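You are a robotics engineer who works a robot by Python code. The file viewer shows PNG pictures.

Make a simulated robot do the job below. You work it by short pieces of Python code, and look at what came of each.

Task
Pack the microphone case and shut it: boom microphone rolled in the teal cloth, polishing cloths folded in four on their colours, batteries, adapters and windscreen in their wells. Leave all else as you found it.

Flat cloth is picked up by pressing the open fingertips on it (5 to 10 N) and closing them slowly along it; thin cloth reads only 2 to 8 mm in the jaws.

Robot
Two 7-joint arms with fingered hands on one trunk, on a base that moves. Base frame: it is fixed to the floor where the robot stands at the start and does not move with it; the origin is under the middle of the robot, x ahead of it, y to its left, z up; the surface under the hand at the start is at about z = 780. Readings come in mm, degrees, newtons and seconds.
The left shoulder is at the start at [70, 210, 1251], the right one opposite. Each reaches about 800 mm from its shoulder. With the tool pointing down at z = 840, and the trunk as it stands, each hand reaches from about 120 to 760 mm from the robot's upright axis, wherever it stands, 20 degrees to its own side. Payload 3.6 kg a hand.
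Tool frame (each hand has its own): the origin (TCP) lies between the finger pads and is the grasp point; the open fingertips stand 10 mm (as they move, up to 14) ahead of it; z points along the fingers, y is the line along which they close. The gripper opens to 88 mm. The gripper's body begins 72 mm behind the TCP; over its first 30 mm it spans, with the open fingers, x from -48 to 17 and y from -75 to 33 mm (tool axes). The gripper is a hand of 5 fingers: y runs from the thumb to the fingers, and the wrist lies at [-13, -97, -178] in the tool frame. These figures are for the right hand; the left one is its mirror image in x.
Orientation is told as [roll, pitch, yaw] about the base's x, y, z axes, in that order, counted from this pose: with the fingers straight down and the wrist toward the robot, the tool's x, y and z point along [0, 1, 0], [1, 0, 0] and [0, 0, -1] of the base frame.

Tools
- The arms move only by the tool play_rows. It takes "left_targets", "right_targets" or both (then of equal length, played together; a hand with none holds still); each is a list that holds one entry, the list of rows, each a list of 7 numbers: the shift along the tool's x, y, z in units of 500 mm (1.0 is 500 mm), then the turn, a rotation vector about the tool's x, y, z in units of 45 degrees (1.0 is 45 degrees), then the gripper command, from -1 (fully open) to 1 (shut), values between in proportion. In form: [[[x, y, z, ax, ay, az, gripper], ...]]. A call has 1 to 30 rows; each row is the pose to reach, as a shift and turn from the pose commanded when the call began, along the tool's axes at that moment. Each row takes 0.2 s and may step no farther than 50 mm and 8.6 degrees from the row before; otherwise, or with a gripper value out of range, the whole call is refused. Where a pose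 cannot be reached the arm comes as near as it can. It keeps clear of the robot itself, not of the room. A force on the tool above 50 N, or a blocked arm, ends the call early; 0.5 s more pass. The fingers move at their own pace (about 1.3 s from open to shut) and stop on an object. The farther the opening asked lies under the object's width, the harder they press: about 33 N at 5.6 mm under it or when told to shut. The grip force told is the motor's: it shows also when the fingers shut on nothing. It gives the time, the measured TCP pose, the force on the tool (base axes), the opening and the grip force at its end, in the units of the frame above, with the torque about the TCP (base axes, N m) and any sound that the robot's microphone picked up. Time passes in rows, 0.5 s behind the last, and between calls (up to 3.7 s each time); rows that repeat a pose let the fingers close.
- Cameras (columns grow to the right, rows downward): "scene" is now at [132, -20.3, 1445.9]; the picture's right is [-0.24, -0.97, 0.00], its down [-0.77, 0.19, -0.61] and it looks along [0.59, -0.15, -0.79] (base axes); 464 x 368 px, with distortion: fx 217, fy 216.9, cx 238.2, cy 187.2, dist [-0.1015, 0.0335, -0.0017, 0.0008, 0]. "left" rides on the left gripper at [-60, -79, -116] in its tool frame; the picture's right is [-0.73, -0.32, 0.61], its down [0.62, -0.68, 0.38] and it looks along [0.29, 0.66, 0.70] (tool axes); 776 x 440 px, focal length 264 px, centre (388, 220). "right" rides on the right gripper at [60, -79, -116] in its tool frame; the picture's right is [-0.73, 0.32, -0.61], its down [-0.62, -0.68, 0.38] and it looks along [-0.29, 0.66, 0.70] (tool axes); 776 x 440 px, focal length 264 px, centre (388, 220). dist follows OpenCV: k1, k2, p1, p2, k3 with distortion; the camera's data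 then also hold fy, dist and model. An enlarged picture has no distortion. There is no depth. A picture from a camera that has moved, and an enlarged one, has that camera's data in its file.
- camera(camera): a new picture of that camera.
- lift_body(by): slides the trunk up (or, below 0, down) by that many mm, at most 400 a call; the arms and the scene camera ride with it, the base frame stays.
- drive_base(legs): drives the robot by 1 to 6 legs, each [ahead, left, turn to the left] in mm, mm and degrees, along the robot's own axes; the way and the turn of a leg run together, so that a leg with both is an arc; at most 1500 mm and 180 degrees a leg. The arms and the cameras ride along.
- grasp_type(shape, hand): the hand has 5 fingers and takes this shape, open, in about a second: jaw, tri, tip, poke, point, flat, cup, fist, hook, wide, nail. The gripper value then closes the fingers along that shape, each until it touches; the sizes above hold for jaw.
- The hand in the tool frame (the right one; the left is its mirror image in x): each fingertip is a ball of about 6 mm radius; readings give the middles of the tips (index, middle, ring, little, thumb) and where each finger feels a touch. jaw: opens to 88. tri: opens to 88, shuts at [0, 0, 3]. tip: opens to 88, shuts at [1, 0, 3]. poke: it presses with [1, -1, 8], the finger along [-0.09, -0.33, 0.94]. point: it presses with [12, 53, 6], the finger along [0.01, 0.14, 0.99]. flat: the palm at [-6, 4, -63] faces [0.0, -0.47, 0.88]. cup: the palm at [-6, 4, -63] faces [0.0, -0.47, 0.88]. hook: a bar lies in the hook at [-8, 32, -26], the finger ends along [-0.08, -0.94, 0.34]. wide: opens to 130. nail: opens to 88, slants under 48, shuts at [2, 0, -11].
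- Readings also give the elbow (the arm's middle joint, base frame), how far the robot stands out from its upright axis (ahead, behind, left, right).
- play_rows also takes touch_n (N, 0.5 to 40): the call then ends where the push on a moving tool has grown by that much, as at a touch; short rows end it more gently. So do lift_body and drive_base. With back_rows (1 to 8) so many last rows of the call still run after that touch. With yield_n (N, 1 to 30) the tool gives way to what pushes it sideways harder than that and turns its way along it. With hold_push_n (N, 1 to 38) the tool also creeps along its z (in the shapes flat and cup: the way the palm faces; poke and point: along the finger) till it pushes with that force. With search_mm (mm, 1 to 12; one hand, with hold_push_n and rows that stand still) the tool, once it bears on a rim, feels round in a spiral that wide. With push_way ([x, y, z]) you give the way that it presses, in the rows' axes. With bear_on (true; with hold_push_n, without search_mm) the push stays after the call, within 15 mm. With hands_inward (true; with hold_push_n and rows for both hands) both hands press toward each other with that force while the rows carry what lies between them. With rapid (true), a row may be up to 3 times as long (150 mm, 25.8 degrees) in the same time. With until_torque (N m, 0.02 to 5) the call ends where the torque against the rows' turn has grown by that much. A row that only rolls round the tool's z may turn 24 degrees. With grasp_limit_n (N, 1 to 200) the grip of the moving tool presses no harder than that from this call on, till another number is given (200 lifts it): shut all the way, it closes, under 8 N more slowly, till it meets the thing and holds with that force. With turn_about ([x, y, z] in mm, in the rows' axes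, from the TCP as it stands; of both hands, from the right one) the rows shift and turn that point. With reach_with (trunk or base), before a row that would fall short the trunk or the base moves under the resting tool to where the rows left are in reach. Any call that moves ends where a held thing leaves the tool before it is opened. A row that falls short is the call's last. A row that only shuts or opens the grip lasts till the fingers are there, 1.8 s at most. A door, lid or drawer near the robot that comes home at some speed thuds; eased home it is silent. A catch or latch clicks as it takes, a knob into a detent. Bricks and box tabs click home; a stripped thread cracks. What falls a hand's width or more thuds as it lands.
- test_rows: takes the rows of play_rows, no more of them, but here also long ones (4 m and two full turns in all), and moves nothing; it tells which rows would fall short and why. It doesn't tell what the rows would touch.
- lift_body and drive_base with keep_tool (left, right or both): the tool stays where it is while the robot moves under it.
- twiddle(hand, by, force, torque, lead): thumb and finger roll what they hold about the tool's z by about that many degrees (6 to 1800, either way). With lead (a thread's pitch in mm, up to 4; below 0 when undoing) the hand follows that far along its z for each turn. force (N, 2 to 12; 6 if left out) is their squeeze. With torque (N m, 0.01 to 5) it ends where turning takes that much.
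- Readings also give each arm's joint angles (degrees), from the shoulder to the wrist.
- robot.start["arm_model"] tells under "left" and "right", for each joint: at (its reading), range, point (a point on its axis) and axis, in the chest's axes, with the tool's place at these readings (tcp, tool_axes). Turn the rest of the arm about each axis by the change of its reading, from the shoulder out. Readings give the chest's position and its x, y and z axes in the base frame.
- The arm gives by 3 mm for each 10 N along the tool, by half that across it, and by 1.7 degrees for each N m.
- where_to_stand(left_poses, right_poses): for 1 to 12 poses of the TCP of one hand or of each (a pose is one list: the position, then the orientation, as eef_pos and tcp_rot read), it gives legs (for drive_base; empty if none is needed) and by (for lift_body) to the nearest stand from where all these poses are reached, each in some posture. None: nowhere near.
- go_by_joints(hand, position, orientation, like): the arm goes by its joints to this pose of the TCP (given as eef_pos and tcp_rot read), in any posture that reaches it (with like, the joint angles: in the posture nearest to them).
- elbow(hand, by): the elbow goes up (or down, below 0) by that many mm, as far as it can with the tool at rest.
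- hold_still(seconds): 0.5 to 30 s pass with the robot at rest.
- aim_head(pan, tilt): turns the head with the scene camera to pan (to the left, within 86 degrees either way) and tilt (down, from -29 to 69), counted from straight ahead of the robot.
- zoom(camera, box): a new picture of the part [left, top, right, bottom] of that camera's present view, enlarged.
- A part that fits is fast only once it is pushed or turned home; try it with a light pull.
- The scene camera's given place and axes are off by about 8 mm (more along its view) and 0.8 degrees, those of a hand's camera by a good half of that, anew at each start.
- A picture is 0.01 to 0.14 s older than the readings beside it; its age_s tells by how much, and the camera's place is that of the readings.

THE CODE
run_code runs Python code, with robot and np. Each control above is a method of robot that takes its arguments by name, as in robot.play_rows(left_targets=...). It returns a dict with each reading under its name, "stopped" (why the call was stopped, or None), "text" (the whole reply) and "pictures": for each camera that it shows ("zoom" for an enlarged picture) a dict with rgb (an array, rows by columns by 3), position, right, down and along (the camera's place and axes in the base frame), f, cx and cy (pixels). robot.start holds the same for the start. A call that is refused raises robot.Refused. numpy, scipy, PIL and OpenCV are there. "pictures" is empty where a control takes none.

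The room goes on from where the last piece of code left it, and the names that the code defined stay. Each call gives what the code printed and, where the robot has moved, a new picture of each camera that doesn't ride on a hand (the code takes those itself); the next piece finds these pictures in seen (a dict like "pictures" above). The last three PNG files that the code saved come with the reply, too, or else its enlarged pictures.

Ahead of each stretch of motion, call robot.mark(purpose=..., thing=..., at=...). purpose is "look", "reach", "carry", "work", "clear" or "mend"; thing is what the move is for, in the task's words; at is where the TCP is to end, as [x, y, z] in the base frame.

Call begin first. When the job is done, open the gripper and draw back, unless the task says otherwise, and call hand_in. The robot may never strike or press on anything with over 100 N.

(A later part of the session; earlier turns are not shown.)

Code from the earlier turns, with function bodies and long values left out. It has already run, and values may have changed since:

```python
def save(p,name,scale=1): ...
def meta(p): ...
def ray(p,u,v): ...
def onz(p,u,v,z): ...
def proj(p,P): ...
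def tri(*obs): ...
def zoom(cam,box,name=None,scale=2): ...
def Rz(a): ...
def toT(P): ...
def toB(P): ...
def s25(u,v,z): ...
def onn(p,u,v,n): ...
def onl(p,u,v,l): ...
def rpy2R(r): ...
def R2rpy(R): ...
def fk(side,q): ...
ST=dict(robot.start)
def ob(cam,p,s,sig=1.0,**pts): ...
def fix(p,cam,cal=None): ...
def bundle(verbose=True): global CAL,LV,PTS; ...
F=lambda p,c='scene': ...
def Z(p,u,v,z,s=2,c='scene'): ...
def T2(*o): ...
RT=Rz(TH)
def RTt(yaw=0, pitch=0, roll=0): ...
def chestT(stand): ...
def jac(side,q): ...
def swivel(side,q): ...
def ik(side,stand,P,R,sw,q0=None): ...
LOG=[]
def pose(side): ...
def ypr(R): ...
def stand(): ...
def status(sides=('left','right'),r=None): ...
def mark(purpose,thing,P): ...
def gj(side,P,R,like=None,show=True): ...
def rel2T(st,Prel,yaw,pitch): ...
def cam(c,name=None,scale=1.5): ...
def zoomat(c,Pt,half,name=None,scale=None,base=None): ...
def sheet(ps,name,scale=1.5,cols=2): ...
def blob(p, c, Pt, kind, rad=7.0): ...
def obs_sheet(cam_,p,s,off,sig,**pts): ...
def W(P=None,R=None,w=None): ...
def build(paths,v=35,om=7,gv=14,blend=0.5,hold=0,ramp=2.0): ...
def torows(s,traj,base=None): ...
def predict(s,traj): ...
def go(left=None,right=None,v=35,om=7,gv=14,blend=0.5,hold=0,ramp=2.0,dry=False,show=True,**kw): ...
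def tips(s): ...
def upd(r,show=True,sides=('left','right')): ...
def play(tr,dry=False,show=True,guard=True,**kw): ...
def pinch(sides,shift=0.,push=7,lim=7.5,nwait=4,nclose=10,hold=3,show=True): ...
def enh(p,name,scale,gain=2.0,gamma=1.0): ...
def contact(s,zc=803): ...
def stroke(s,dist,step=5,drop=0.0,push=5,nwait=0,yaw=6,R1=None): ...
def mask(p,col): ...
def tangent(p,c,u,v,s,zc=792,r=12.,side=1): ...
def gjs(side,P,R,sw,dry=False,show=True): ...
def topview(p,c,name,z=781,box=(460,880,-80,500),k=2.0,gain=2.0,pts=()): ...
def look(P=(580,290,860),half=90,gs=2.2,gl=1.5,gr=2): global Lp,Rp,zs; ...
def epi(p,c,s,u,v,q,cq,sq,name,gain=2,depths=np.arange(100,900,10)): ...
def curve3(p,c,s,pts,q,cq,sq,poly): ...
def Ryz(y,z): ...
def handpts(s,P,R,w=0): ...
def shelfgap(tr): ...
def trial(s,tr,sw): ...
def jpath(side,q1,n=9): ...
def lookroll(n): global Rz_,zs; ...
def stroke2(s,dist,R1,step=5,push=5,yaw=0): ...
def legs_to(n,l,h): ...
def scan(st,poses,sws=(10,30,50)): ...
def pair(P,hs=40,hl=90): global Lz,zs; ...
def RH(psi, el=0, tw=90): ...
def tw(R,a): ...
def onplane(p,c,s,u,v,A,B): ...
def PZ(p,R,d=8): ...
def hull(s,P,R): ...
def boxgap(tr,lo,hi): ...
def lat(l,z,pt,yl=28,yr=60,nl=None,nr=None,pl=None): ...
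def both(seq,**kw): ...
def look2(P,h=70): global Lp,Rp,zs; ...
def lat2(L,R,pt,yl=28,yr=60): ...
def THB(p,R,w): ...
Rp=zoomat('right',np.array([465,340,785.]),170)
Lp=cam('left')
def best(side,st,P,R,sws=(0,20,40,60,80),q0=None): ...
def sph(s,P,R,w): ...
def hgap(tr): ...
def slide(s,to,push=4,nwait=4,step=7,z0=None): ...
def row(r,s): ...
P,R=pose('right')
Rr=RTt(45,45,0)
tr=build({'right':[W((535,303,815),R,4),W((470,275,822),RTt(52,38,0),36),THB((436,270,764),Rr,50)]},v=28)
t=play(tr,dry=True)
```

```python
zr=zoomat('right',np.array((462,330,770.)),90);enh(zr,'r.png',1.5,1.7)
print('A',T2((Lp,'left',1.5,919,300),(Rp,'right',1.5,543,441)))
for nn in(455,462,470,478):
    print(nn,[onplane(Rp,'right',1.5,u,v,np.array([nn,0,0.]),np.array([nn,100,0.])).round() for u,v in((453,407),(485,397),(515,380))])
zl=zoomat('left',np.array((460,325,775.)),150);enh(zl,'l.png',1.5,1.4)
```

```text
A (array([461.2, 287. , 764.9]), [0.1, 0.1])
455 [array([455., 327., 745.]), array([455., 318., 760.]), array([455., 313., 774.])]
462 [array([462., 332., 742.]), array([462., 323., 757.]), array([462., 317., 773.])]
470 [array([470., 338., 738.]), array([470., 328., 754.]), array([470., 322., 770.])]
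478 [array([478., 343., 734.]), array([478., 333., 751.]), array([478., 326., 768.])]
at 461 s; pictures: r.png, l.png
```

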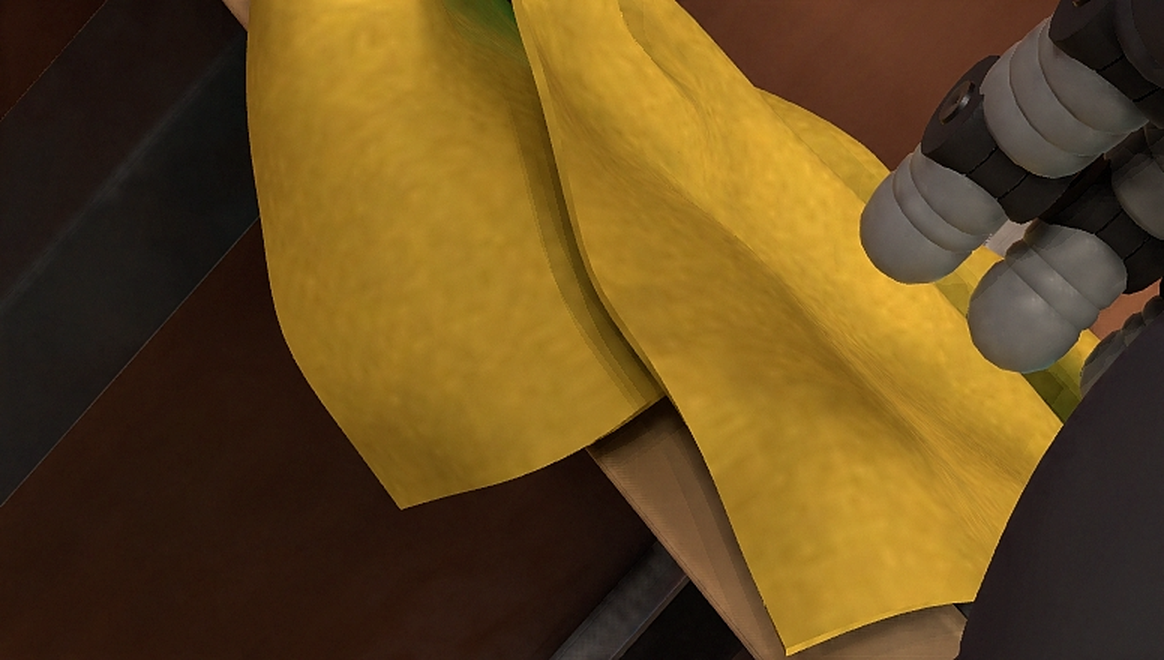

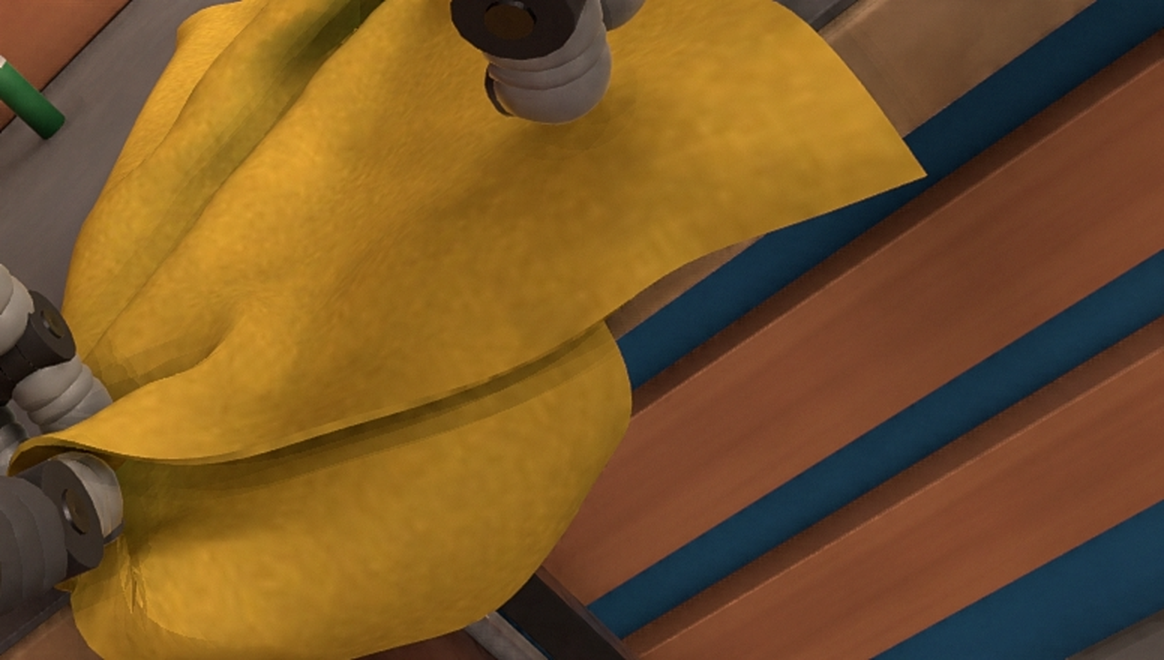

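```python
Rr=RTt(38,52,0);PL,RL=pose('left')
tr=build({'left':[W((472,389,820),RL),W(),W(),W()],'right':[THB((436,305,774),Rr,50),THB((456,319,783),Rr,50),THB((468,325,791),Rr,50),THB((480,330,792),Rr,50)]},v=[20,12,10,10],blend=.3)
print(hgap(tr));t=play(tr,dry=True)
if hgap(tr)[0]>8 and 'short' not in t['text']:
    mark('mend','yellow cloth',tr['right'][-1][0])
    play(tr)
    look2((480,320,790),55); print(tips('right').round(1))
```

```text
(6, 8, (15, 15))
9 rows; reach ok
  left elbow l range 317.0 319.0 end elb [ 18. 317. 967.] sw 45.0 maxerr 0.0 q [   4.   32.  -23.   96. -125.   22.  152.]
  right elbow l range -127.0 -65.0 end elb [375. -65. 952.] sw 25.0 maxerr 0.0 q [ 21.  -6. -69.  62. -78. -61. 106.]
at 465 s; pictures: scene
```

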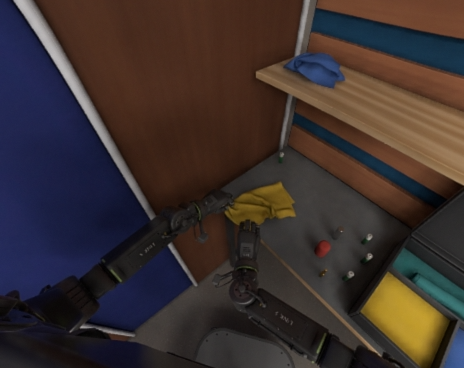

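```python
Rr=RTt(46,52,0);PL,RL=pose('left')
tr=build({'left':[W((472,389,820),RL),W(),W(),W()],'right':[THB((436,303,778),Rr,50),THB((456,319,787),Rr,50),THB((468,325,794),Rr,50),THB((480,330,795),Rr,50)]},v=[20,12,10,10],blend=.3)
print(hgap(tr))
if hgap(tr)[0]>10:
    mark('mend','yellow cloth',tr['right'][-1][0])
    play(tr)
    look2((480,320,790),55); print(tips('right').round(1))
```

```text
(12, 6, (5, 0))
 t=467.9 L P [472.6 389.8 819.2] ypr [-0.  30.1  3.2] w 7.9 gf 9.6 F [ 0.3 -0.1 -0.2] elb [ 17. 310. 963.] sw 42 q [3, 30, -21, 96, -124, 24, 149]
 t=467.9 R P [491.4 342.9 822.2] ypr [46.4 52.  -0.1] w 50.5 gf 0.0 F [0.4 0.4 0.8] elb [394. -88. 951.] sw 30 q [22, 0, -71, 68, -77, -54, 106]
[[502.7 362.3 844.2]
 [513.9 351.1 844.7]
 [521.6 341.3 846.9]
 [525.6 327.1 854. ]
 [479.6 330.3 795.1]]
at 469 s; pictures: scene, s.png, l.png, r.png
```

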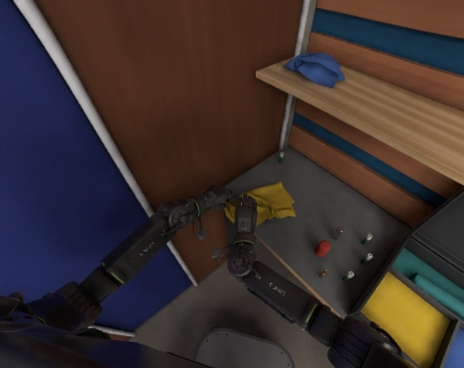

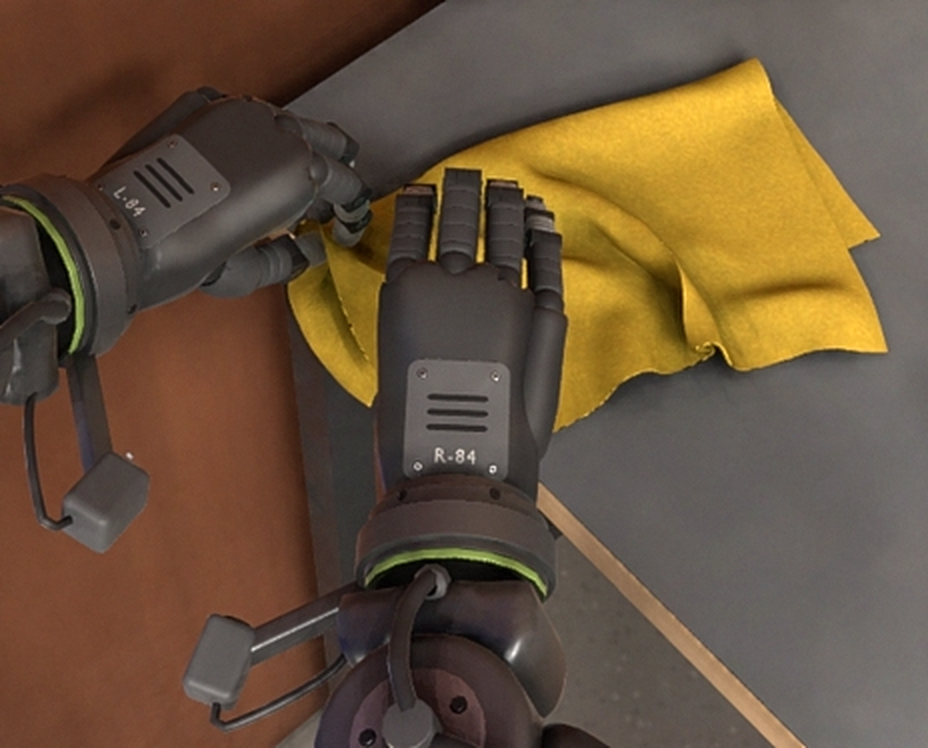

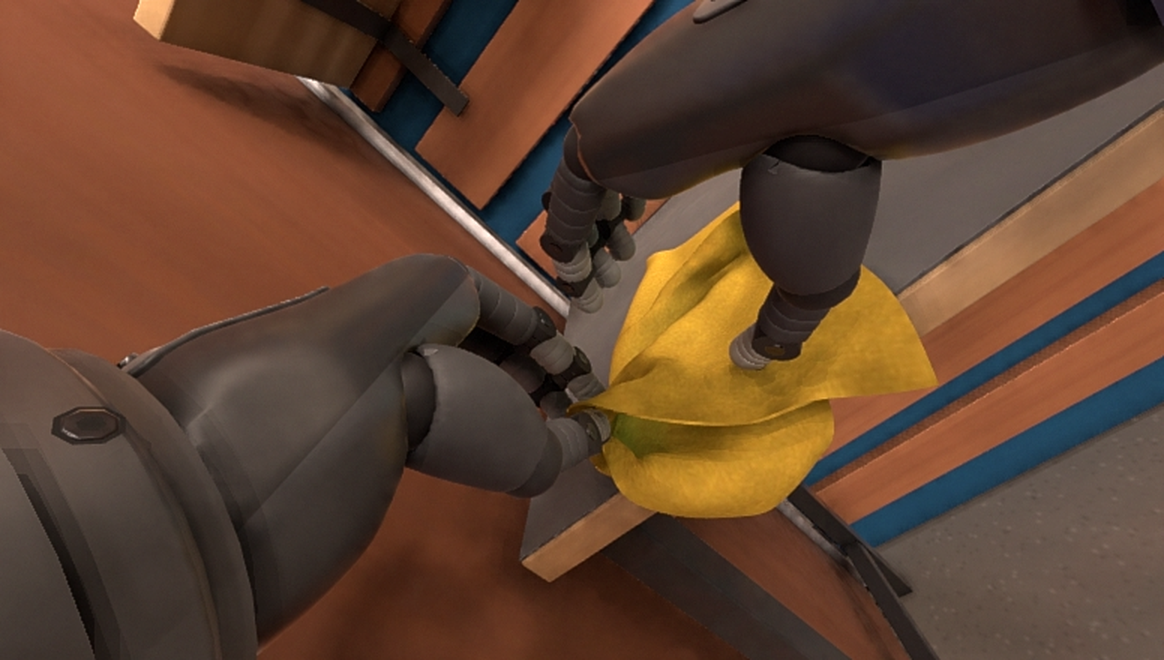

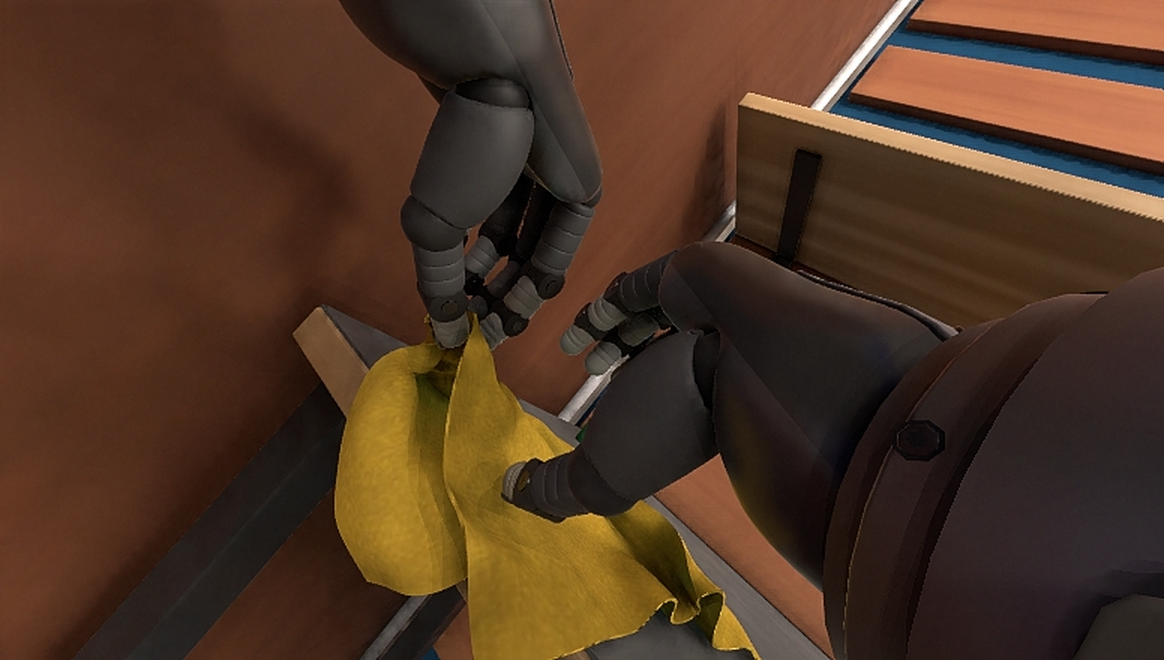

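```python
c=curve3(Lp,'left',1.5,[(620,415),(680,423),(740,424),(775,418),(800,410),(835,398),(880,394)],Rp,'right',1.5,[(472,315),(462,350),(452,395),(445,440),(448,495),(465,530),(468,580),(470,659)])
print(c.round(1))
```

```text
[[463.6 379.3 814.    0. ]
 [466.3 367.7 795.1   0. ]
 [456.7 350.5 788.1   0. ]
 [460.4 341.7 779.1   0. ]
 [455.6 333.7 780.6   0. ]
 [461.1 323.6 771.8   0. ]
 [458.5 313.1 766.    0. ]]
at 469 s; pictures: none, as the robot has not moved
```

```python
P,R=pose('right')
mark('mend','yellow cloth',P+[38,-4,-5])
slide('right',P[:2]+[38,-4],push=3.5,nwait=3,z0=P[2]-4)
print(tips('right')[4].round(1))
go(right=[THB((516,326,803),Rr,50),THB((484,329,803),Rr,50),THB((479,329,797),Rr,50)],v=20)
look2((480,320,790),55); print(tips('right')[4].round(1))
```

```text
t=471.0 R P [529.3 338.6 812.8] ypr [46.  52.   0.2] w 49.2 gf 0.1 F [-1.8  1.3  2.4] elb [412. -91. 955.] sw 35 q [25, 2, -70, 64, -78, -51, 110]
[516.  326.2 786.9]
 t=472.6 R P [491.9 343.3 821.5] ypr [46.3 52.1 -0.2] w 50.9 gf 0.0 F [ 0.2  0.4 -0.3] elb [395. -89. 949.] sw 30 q [22, 0, -70, 68, -78, -53, 106]
[479.6 331.1 794.8]
at 473 s; pictures: scene, s.png, l.png, r.png
```

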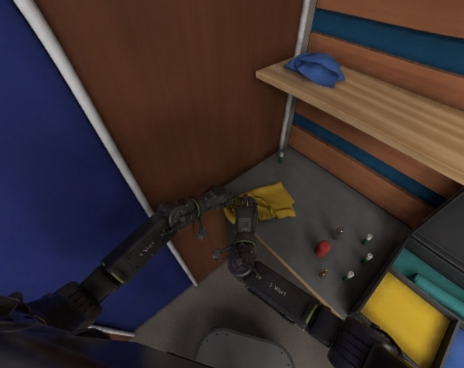

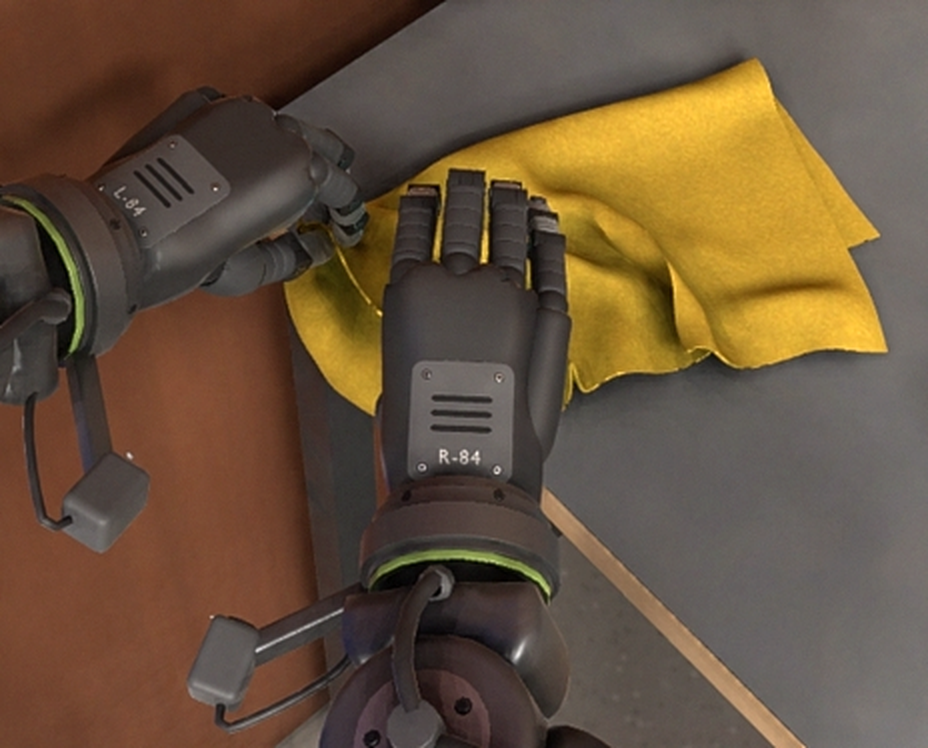

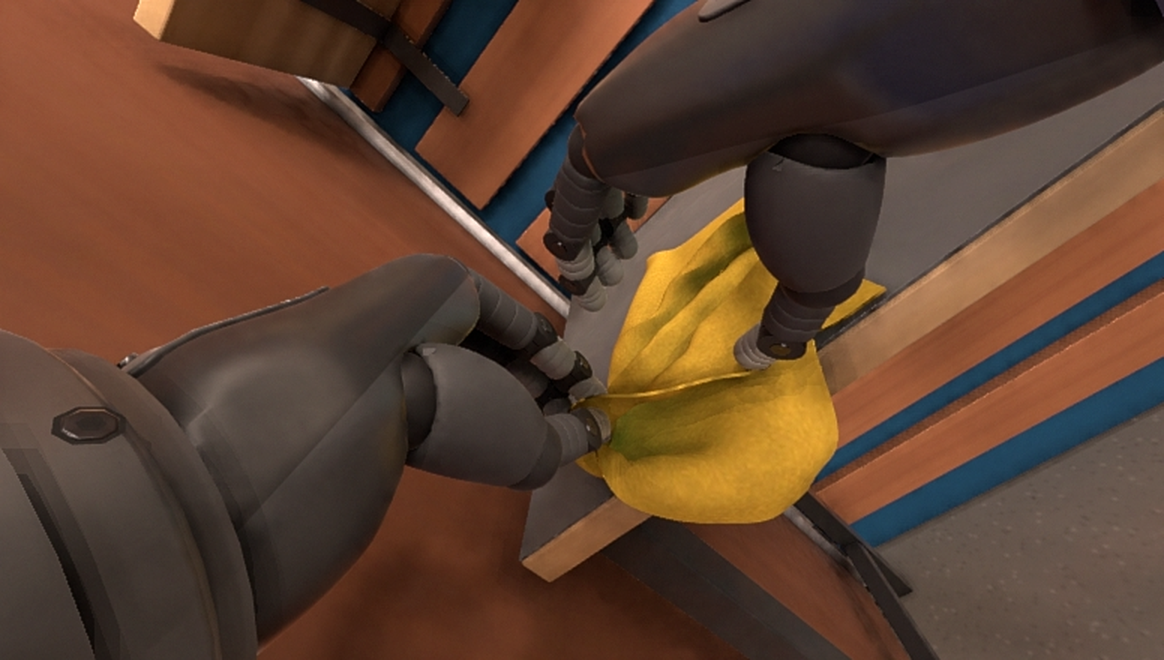

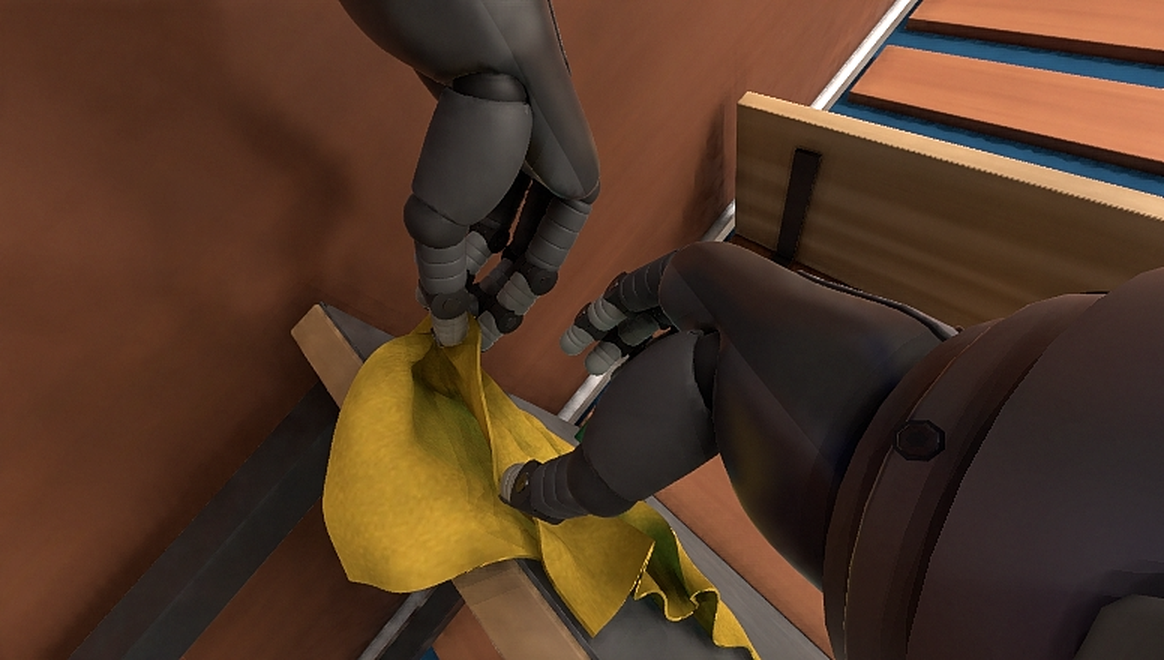

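```python
c=curve3(Lp,'left',1.5,[(620,396),(660,393),(700,382),(740,372)],Rp,'right',1.5,[(472,315),(478,360),(484,400),(492,445),(497,480),(520,510),(540,540),(545,565)])
print(c.round(1))
print('A',T2((Lp,'left',1.5,887,290),(Rp,'right',1.5,594,636)))
print('table top edge R',[Z(Rp,u,v,780.2,1.5,'right').round(1) for u,v in((516,562),(590,652),(322,305),(360,355))])
print('table top edge L',[Z(Lp,u,v,780.2,1.5,'left').round(1) for u,v in((522,561),(610,498),(820,350),(1100,152))])
print('D?',[onplane(Rp,'right',1.5,350,580,np.array([nn,0,0.]),np.array([nn,100,0.])).round() for nn in (455,465,475)])
upd(robot.hold_still(seconds=0.5));print(tips('left').round(1))
```

```text
[[474.1 378.4 814.4   0. ]
 [460.1 362.2 813.3   0. ]
 [471.2 352.9 800.5   0. ]
 [479.2 341.7 788.5   0. ]]
A (array([485.4, 286.4, 776.3]), [0.9, 0.9])
table top edge R [array([467.2, 312.3, 780.2]), array([469.4, 283.5, 780.2]), array([469.6, 464.6, 780.2]), array([469.1, 420.9, 780.2])]
table top edge L [array([473.6, 475.4, 780.2]), array([474.1, 417.2, 780.2]), array([474. , 316.6, 780.2]), array([474.2, 230.8, 780.2])]
D? [array([455., 344., 745.]), array([465., 350., 737.]), array([475., 356., 728.])]
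  extra {'left_mean force': [-0.18, 0.21, 0.16], 'right_mean force': [-0.18, 0.08, -0.38]}
 t=473.1 L P [472.6 389.8 819.3] ypr [-0.  30.1  3.2] w 1.6 gf 10.2 F [-0.6  0.5 -0.1] elb [ 20. 308. 962.] sw 42 q [3, 30, -21, 96, -124, 24, 149]
 t=473.1 R P [491.7 343.4 821.3] ypr [46.4 52.  -0.1] w 50.9 gf 0.0 F [-0.5 -0.2 -0.8] elb [395. -89. 949.] sw 30 q [22, 0, -70, 68, -78, -53, 106]
[[481.8 384.5 820.1]
 [477.3 398.6 819.3]
 [472.6 413.4 820.4]
 [469.5 426.  831.3]
 [470.3 389.  816.8]]
at 473 s; pictures: scene
```

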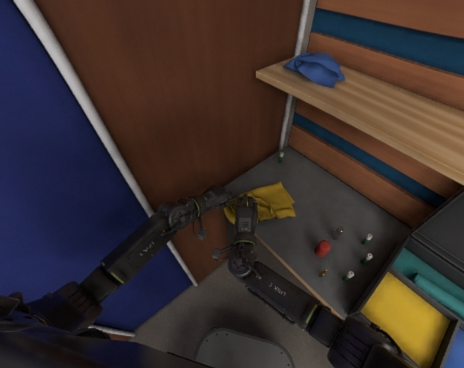

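```python
P,R=pose('right')
mark('mend','yellow cloth',P+[26,-33,-8])
go(right=[W(P+[-4,-3,-5],R)],v=10,show=False)
P,R=pose('right');print(tips('right')[4].round(1))
slide('right',P[:2]+[30,-30],push=3.5,nwait=4,step=6,z0=P[2]-2)
look2((480,320,790),55); print(tips('right')[4].round(1))
```

```text
[476.4 326.8 790.7]
 t=477.9 R P [516.1 311.4 813.9] ypr [45.9 52.   0.4] w 52.2 gf 0.0 F [-2.6  1.8  6.4] elb [ 409. -117.  944.] sw 33 q [21, 6, -69, 73, -78, -52, 107]
[504.3 298.8 787.9]
at 478 s; pictures: scene, s.png, l.png, r.png
```

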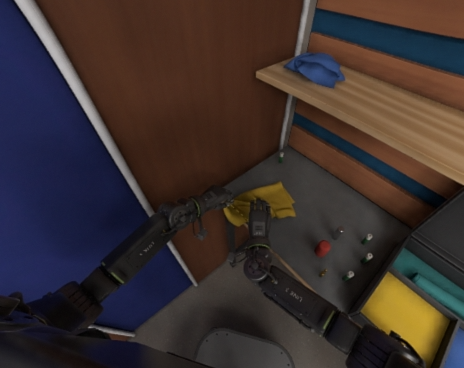

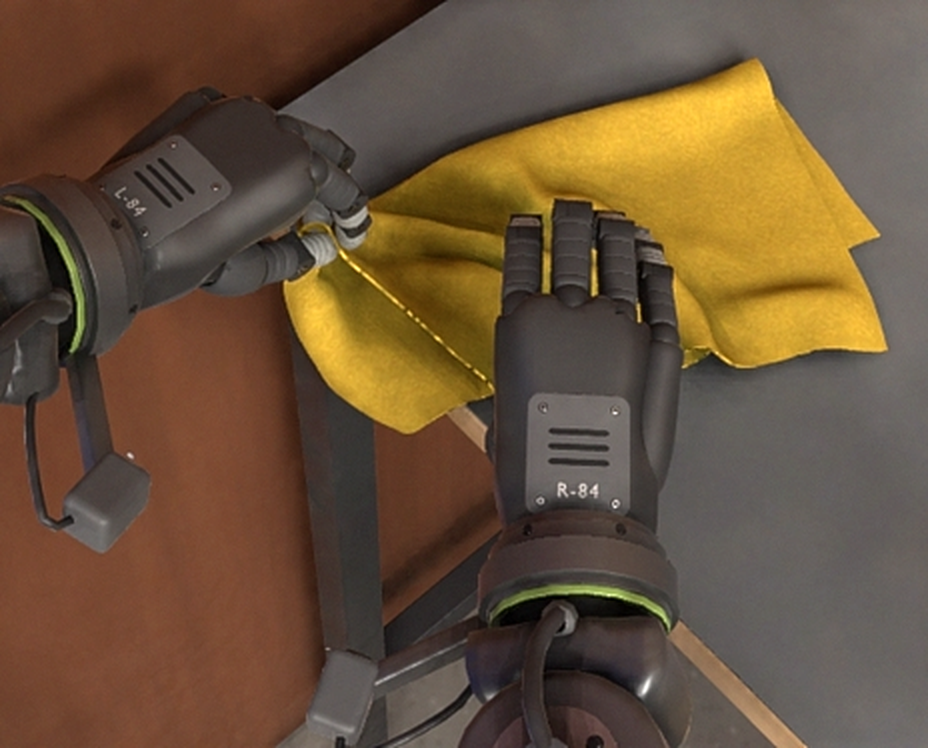

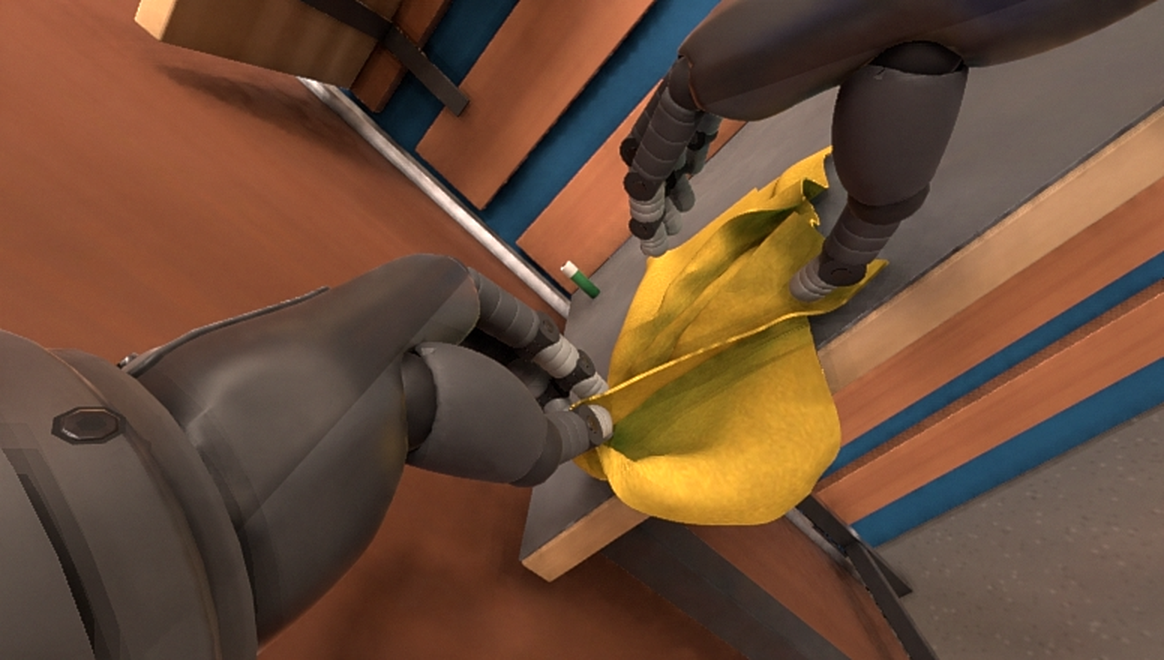

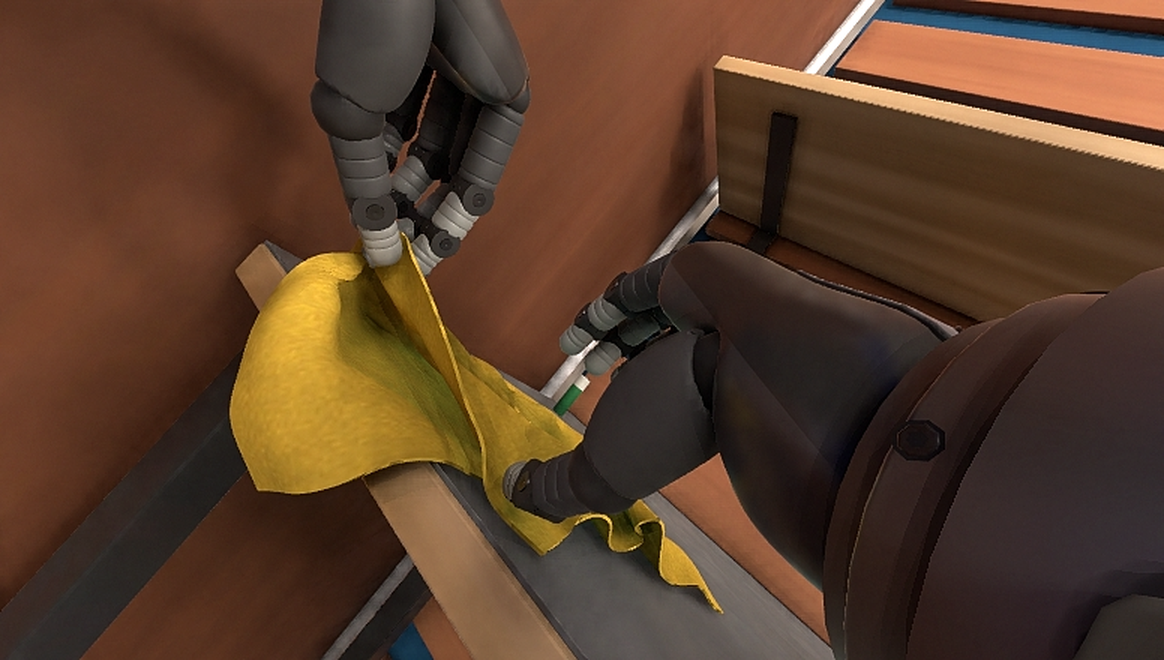

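```python
mark('mend','yellow cloth',THB((478,327,791),Rr,50)[0])
go(right=[THB((502,299,801),Rr,50),THB((478,308,803),Rr,50),THB((475,325,799),Rr,50),THB((477,327,792),Rr,50)],v=18)
look2((480,320,790),55); print(tips('right')[4].round(1))
```

```text
t=479.6 R P [491.8 336.8 815.4] ypr [46.1 51.9 -0.6] w 51.0 gf 0.0 F [ 0.1 -0.1  0.3] elb [387. -88. 948.] sw 28 q [21, 0, -70, 68, -79, -54, 106]
[479.9 323.8 788.1]
at 480 s; pictures: scene, s.png, l.png, r.png
```

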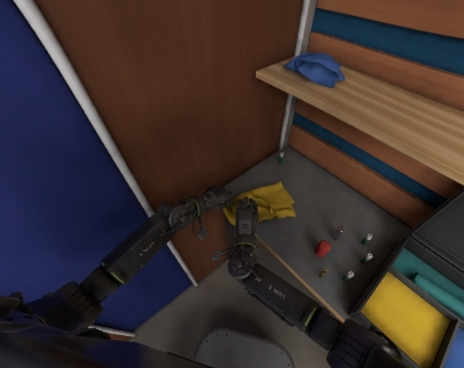

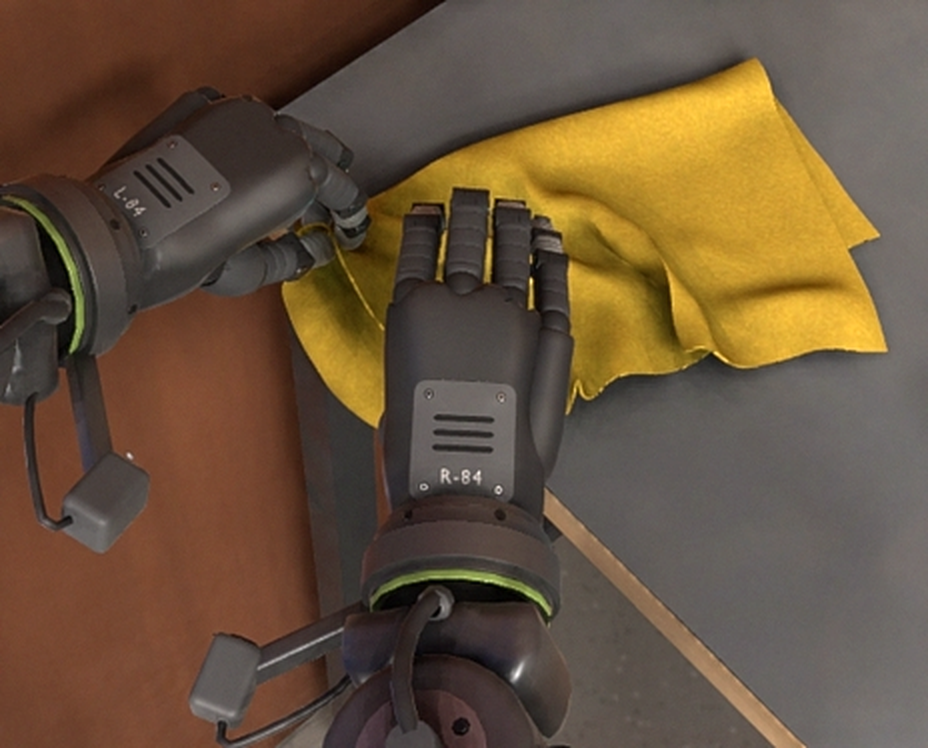

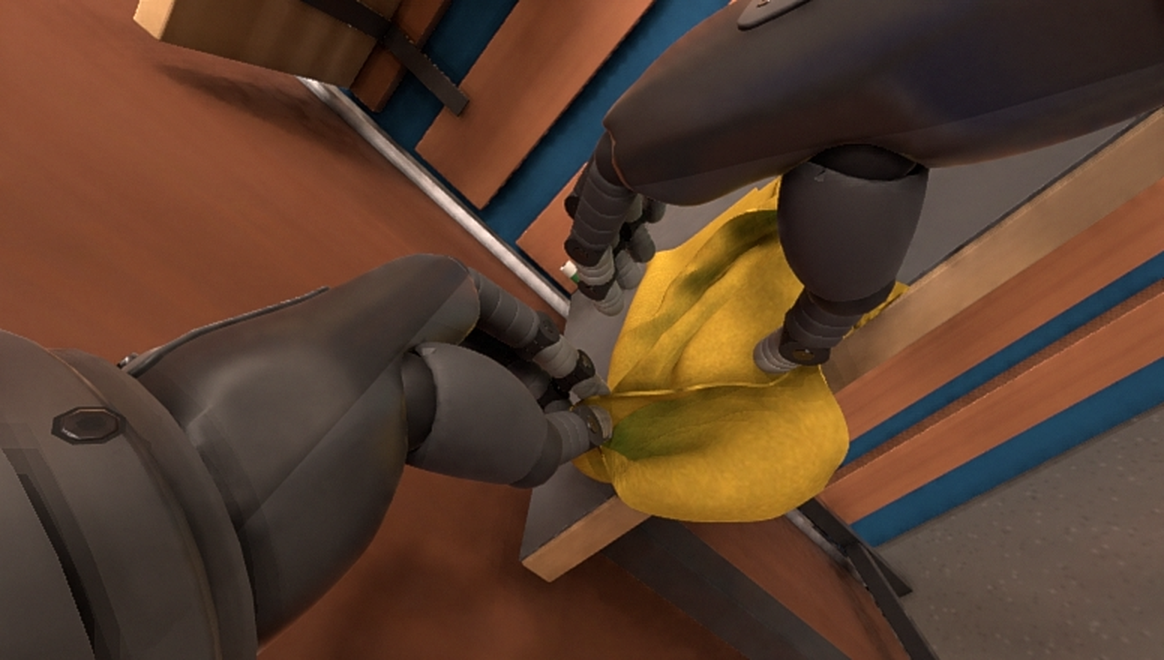

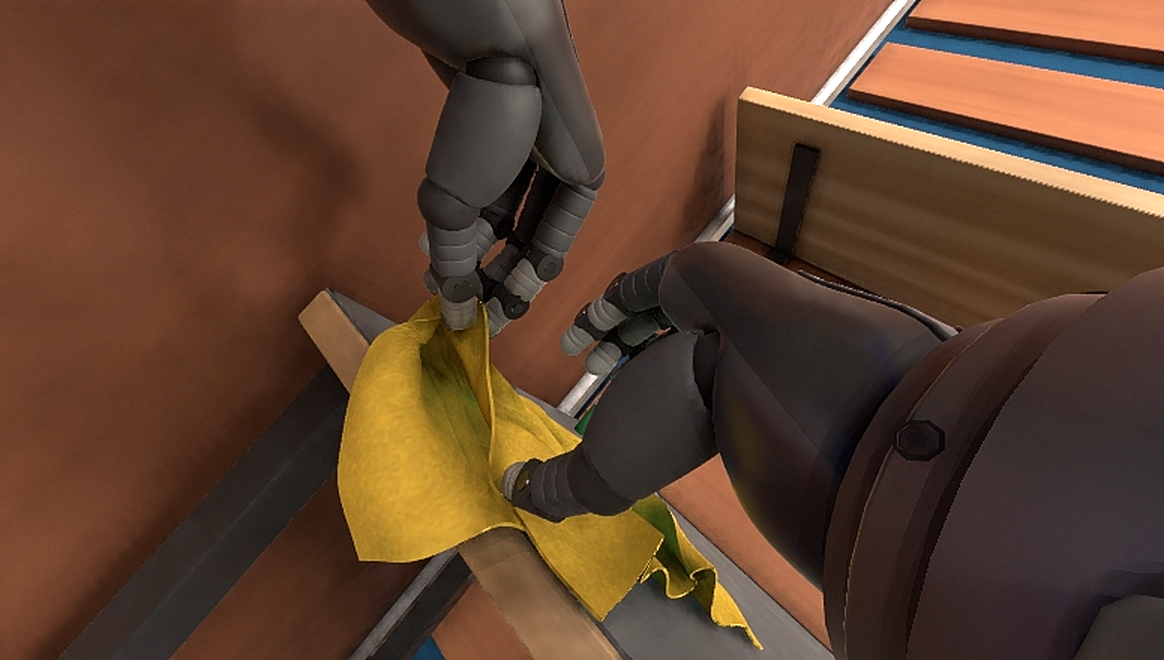

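```python
PL,RL=pose('left')
tr=build({'left':[W(PL,RL),W((470,400,830),RL),W((468,410,840),RL)],'right':[THB((478,323,803),Rr,50),THB((452,318,803),Rr,50),THB((446,322,792),Rr,50)]},v=16)
print(hgap(tr))
mark('mend','yellow cloth',(468,410,840))
play(tr)
look2((480,340,790),55); print(tips('right')[4].round(1))
```

```text
(16, 1, (5, 0))
 t=481.6 L P [467.7 409.2 841.2] ypr [ 0.1 30.   3. ] w 0.4 gf 10.2 F [-0.3 -0.5 -0.1] elb [ 16. 322. 970.] sw 45 q [5, 33, -19, 98, -121, 26, 149]
 t=481.6 R P [458.1 334.5 817.1] ypr [46. 52.  0.] w 51.0 gf 0.0 F [-0.1  0.2  0.7] elb [374. -94. 942.] sw 25 q [18, -1, -71, 70, -81, -56, 105]
[446.2 321.7 789.8]
at 482 s; pictures: scene, s.png, l.png, r.png
```

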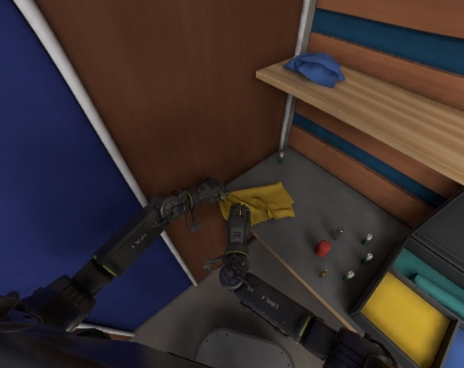

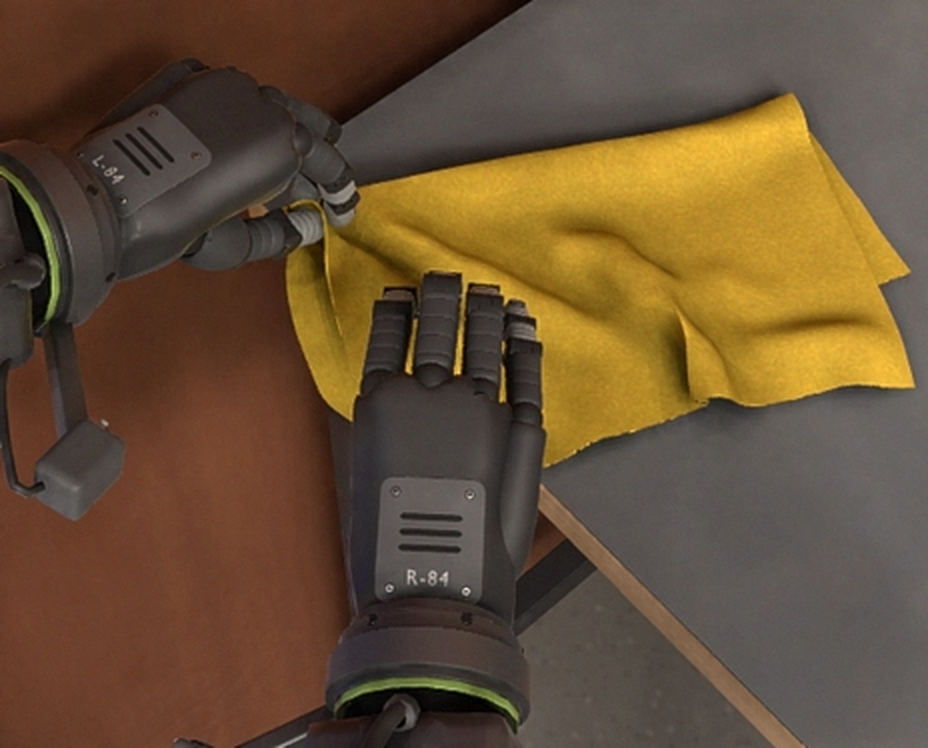

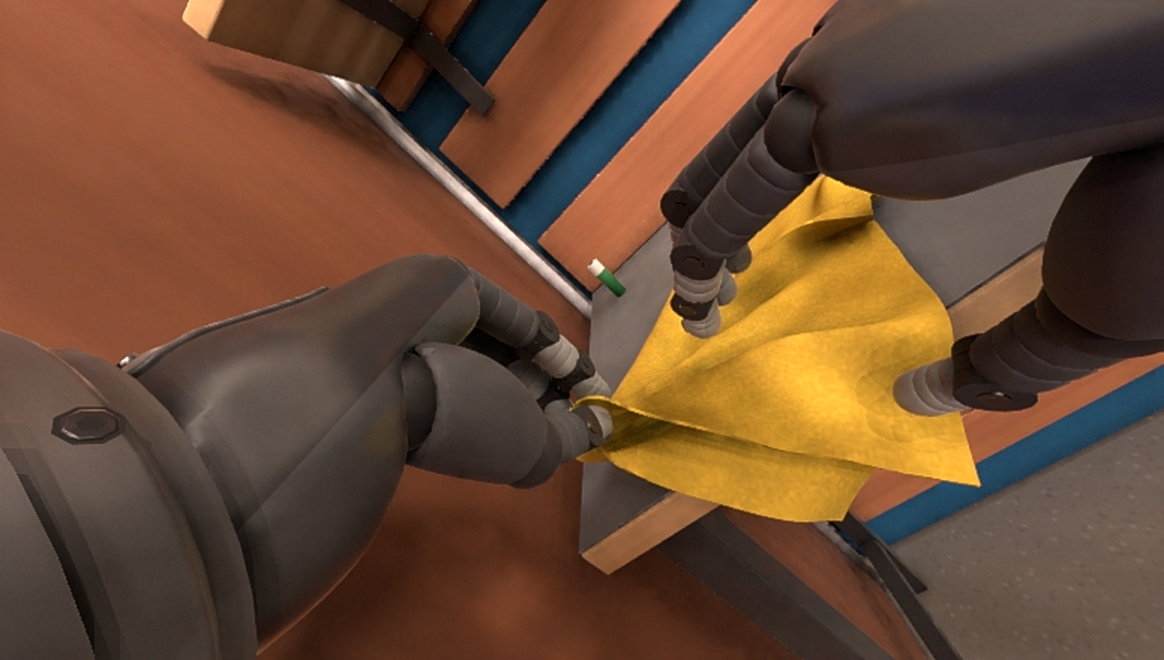

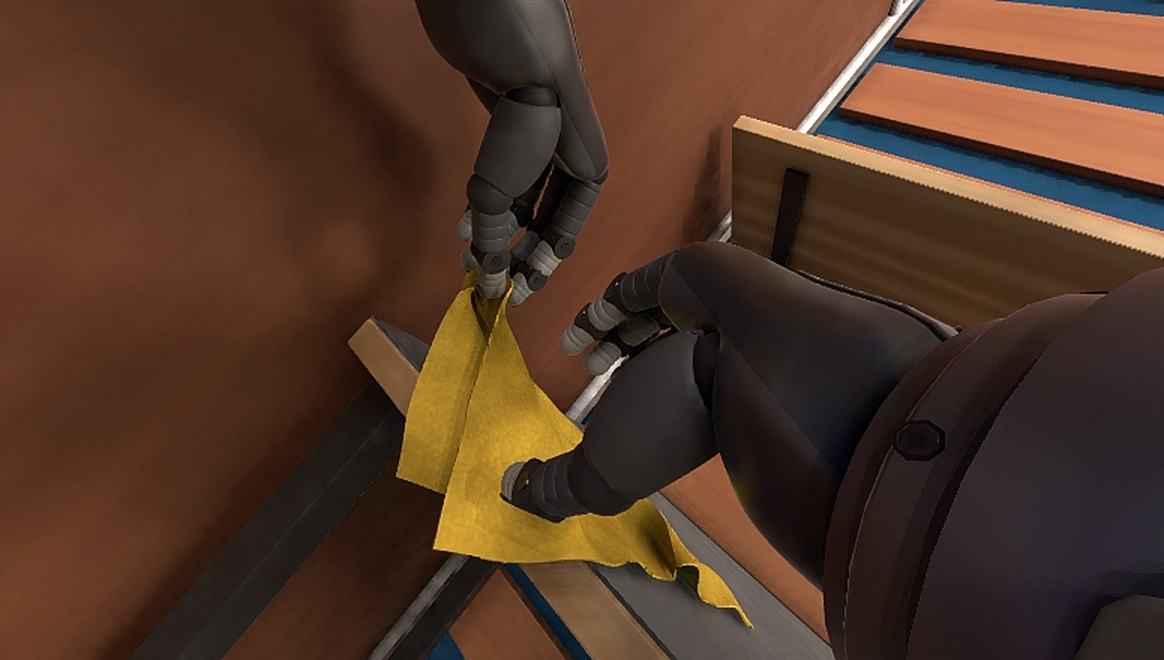

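```python
A_,e=T2((Lp,'left',1.5,980,486),(Rp,'right',1.5,434,548));print('A',A_.round(1),e)
D_,e=T2((Lp,'left',1.5,842,521),(Rp,'right',1.5,397,477));print('D',D_.round(1),e)
print('bottom near',curve3(Lp,'left',1.5,[(605,455),(650,482),(700,502),(760,516),(810,521)],Rp,'right',1.5,[(465,285),(440,325),(418,375),(405,425),(397,477)]).round(1))
print('top near',curve3(Lp,'left',1.5,[(650,418),(720,437),(790,453),(870,467),(930,478)],Rp,'right',1.5,[(505,295),(490,335),(475,385),(460,440),(445,492),(434,548)]).round(1))
print('top open',curve3(Lp,'left',1.5,[(972,455),(962,415),(951,335),(945,305),(915,270),(880,225)],Rp,'right',1.5,[(434,548),(470,555),(505,562),(560,561),(600,563),(650,572),(675,580)]).round(1))
zl=zoomat('left',np.array((452,345,775.)),150);enh(zl,'l.png',1.5,1.4)
zr=zoomat('right',np.array((452,340,775.)),110);enh(zr,'r.png',1.5,1.7)
```

```text
A [437.6 332.5 756.5] [0.6, 0.6]
D [450.5 371.6 752.1] [0.6, 0.6]
bottom near [[453.2 414.4 828.9   1.2]
 [452.8 410.5 809.8   0. ]
 [461.6 408.5 781.6   0.4]
 [436.6 385.3 789.7   0.4]
 [439.1 376.5 774.1   0. ]]
top near [[478.3 402.8 814.3   0. ]
 [526.3 404.  747.2   0. ]
 [497.7 376.8 741.3   0.8]
 [454.9 352.4 762.    0.6]
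 [435.7 341.4 771.2   0.7]]
top open [[444.9 328.  758.1   0.2]
 [455.8 320.9 760.5   0.1]
 [473.1 304.8 772.7   0.2]
 [481.3 298.1 777.3   0.2]
 [504.9 290.9 778.3   0.1]
 [546.4 277.2 779.1   0.1]]
at 482 s; pictures: l.png, r.png
```

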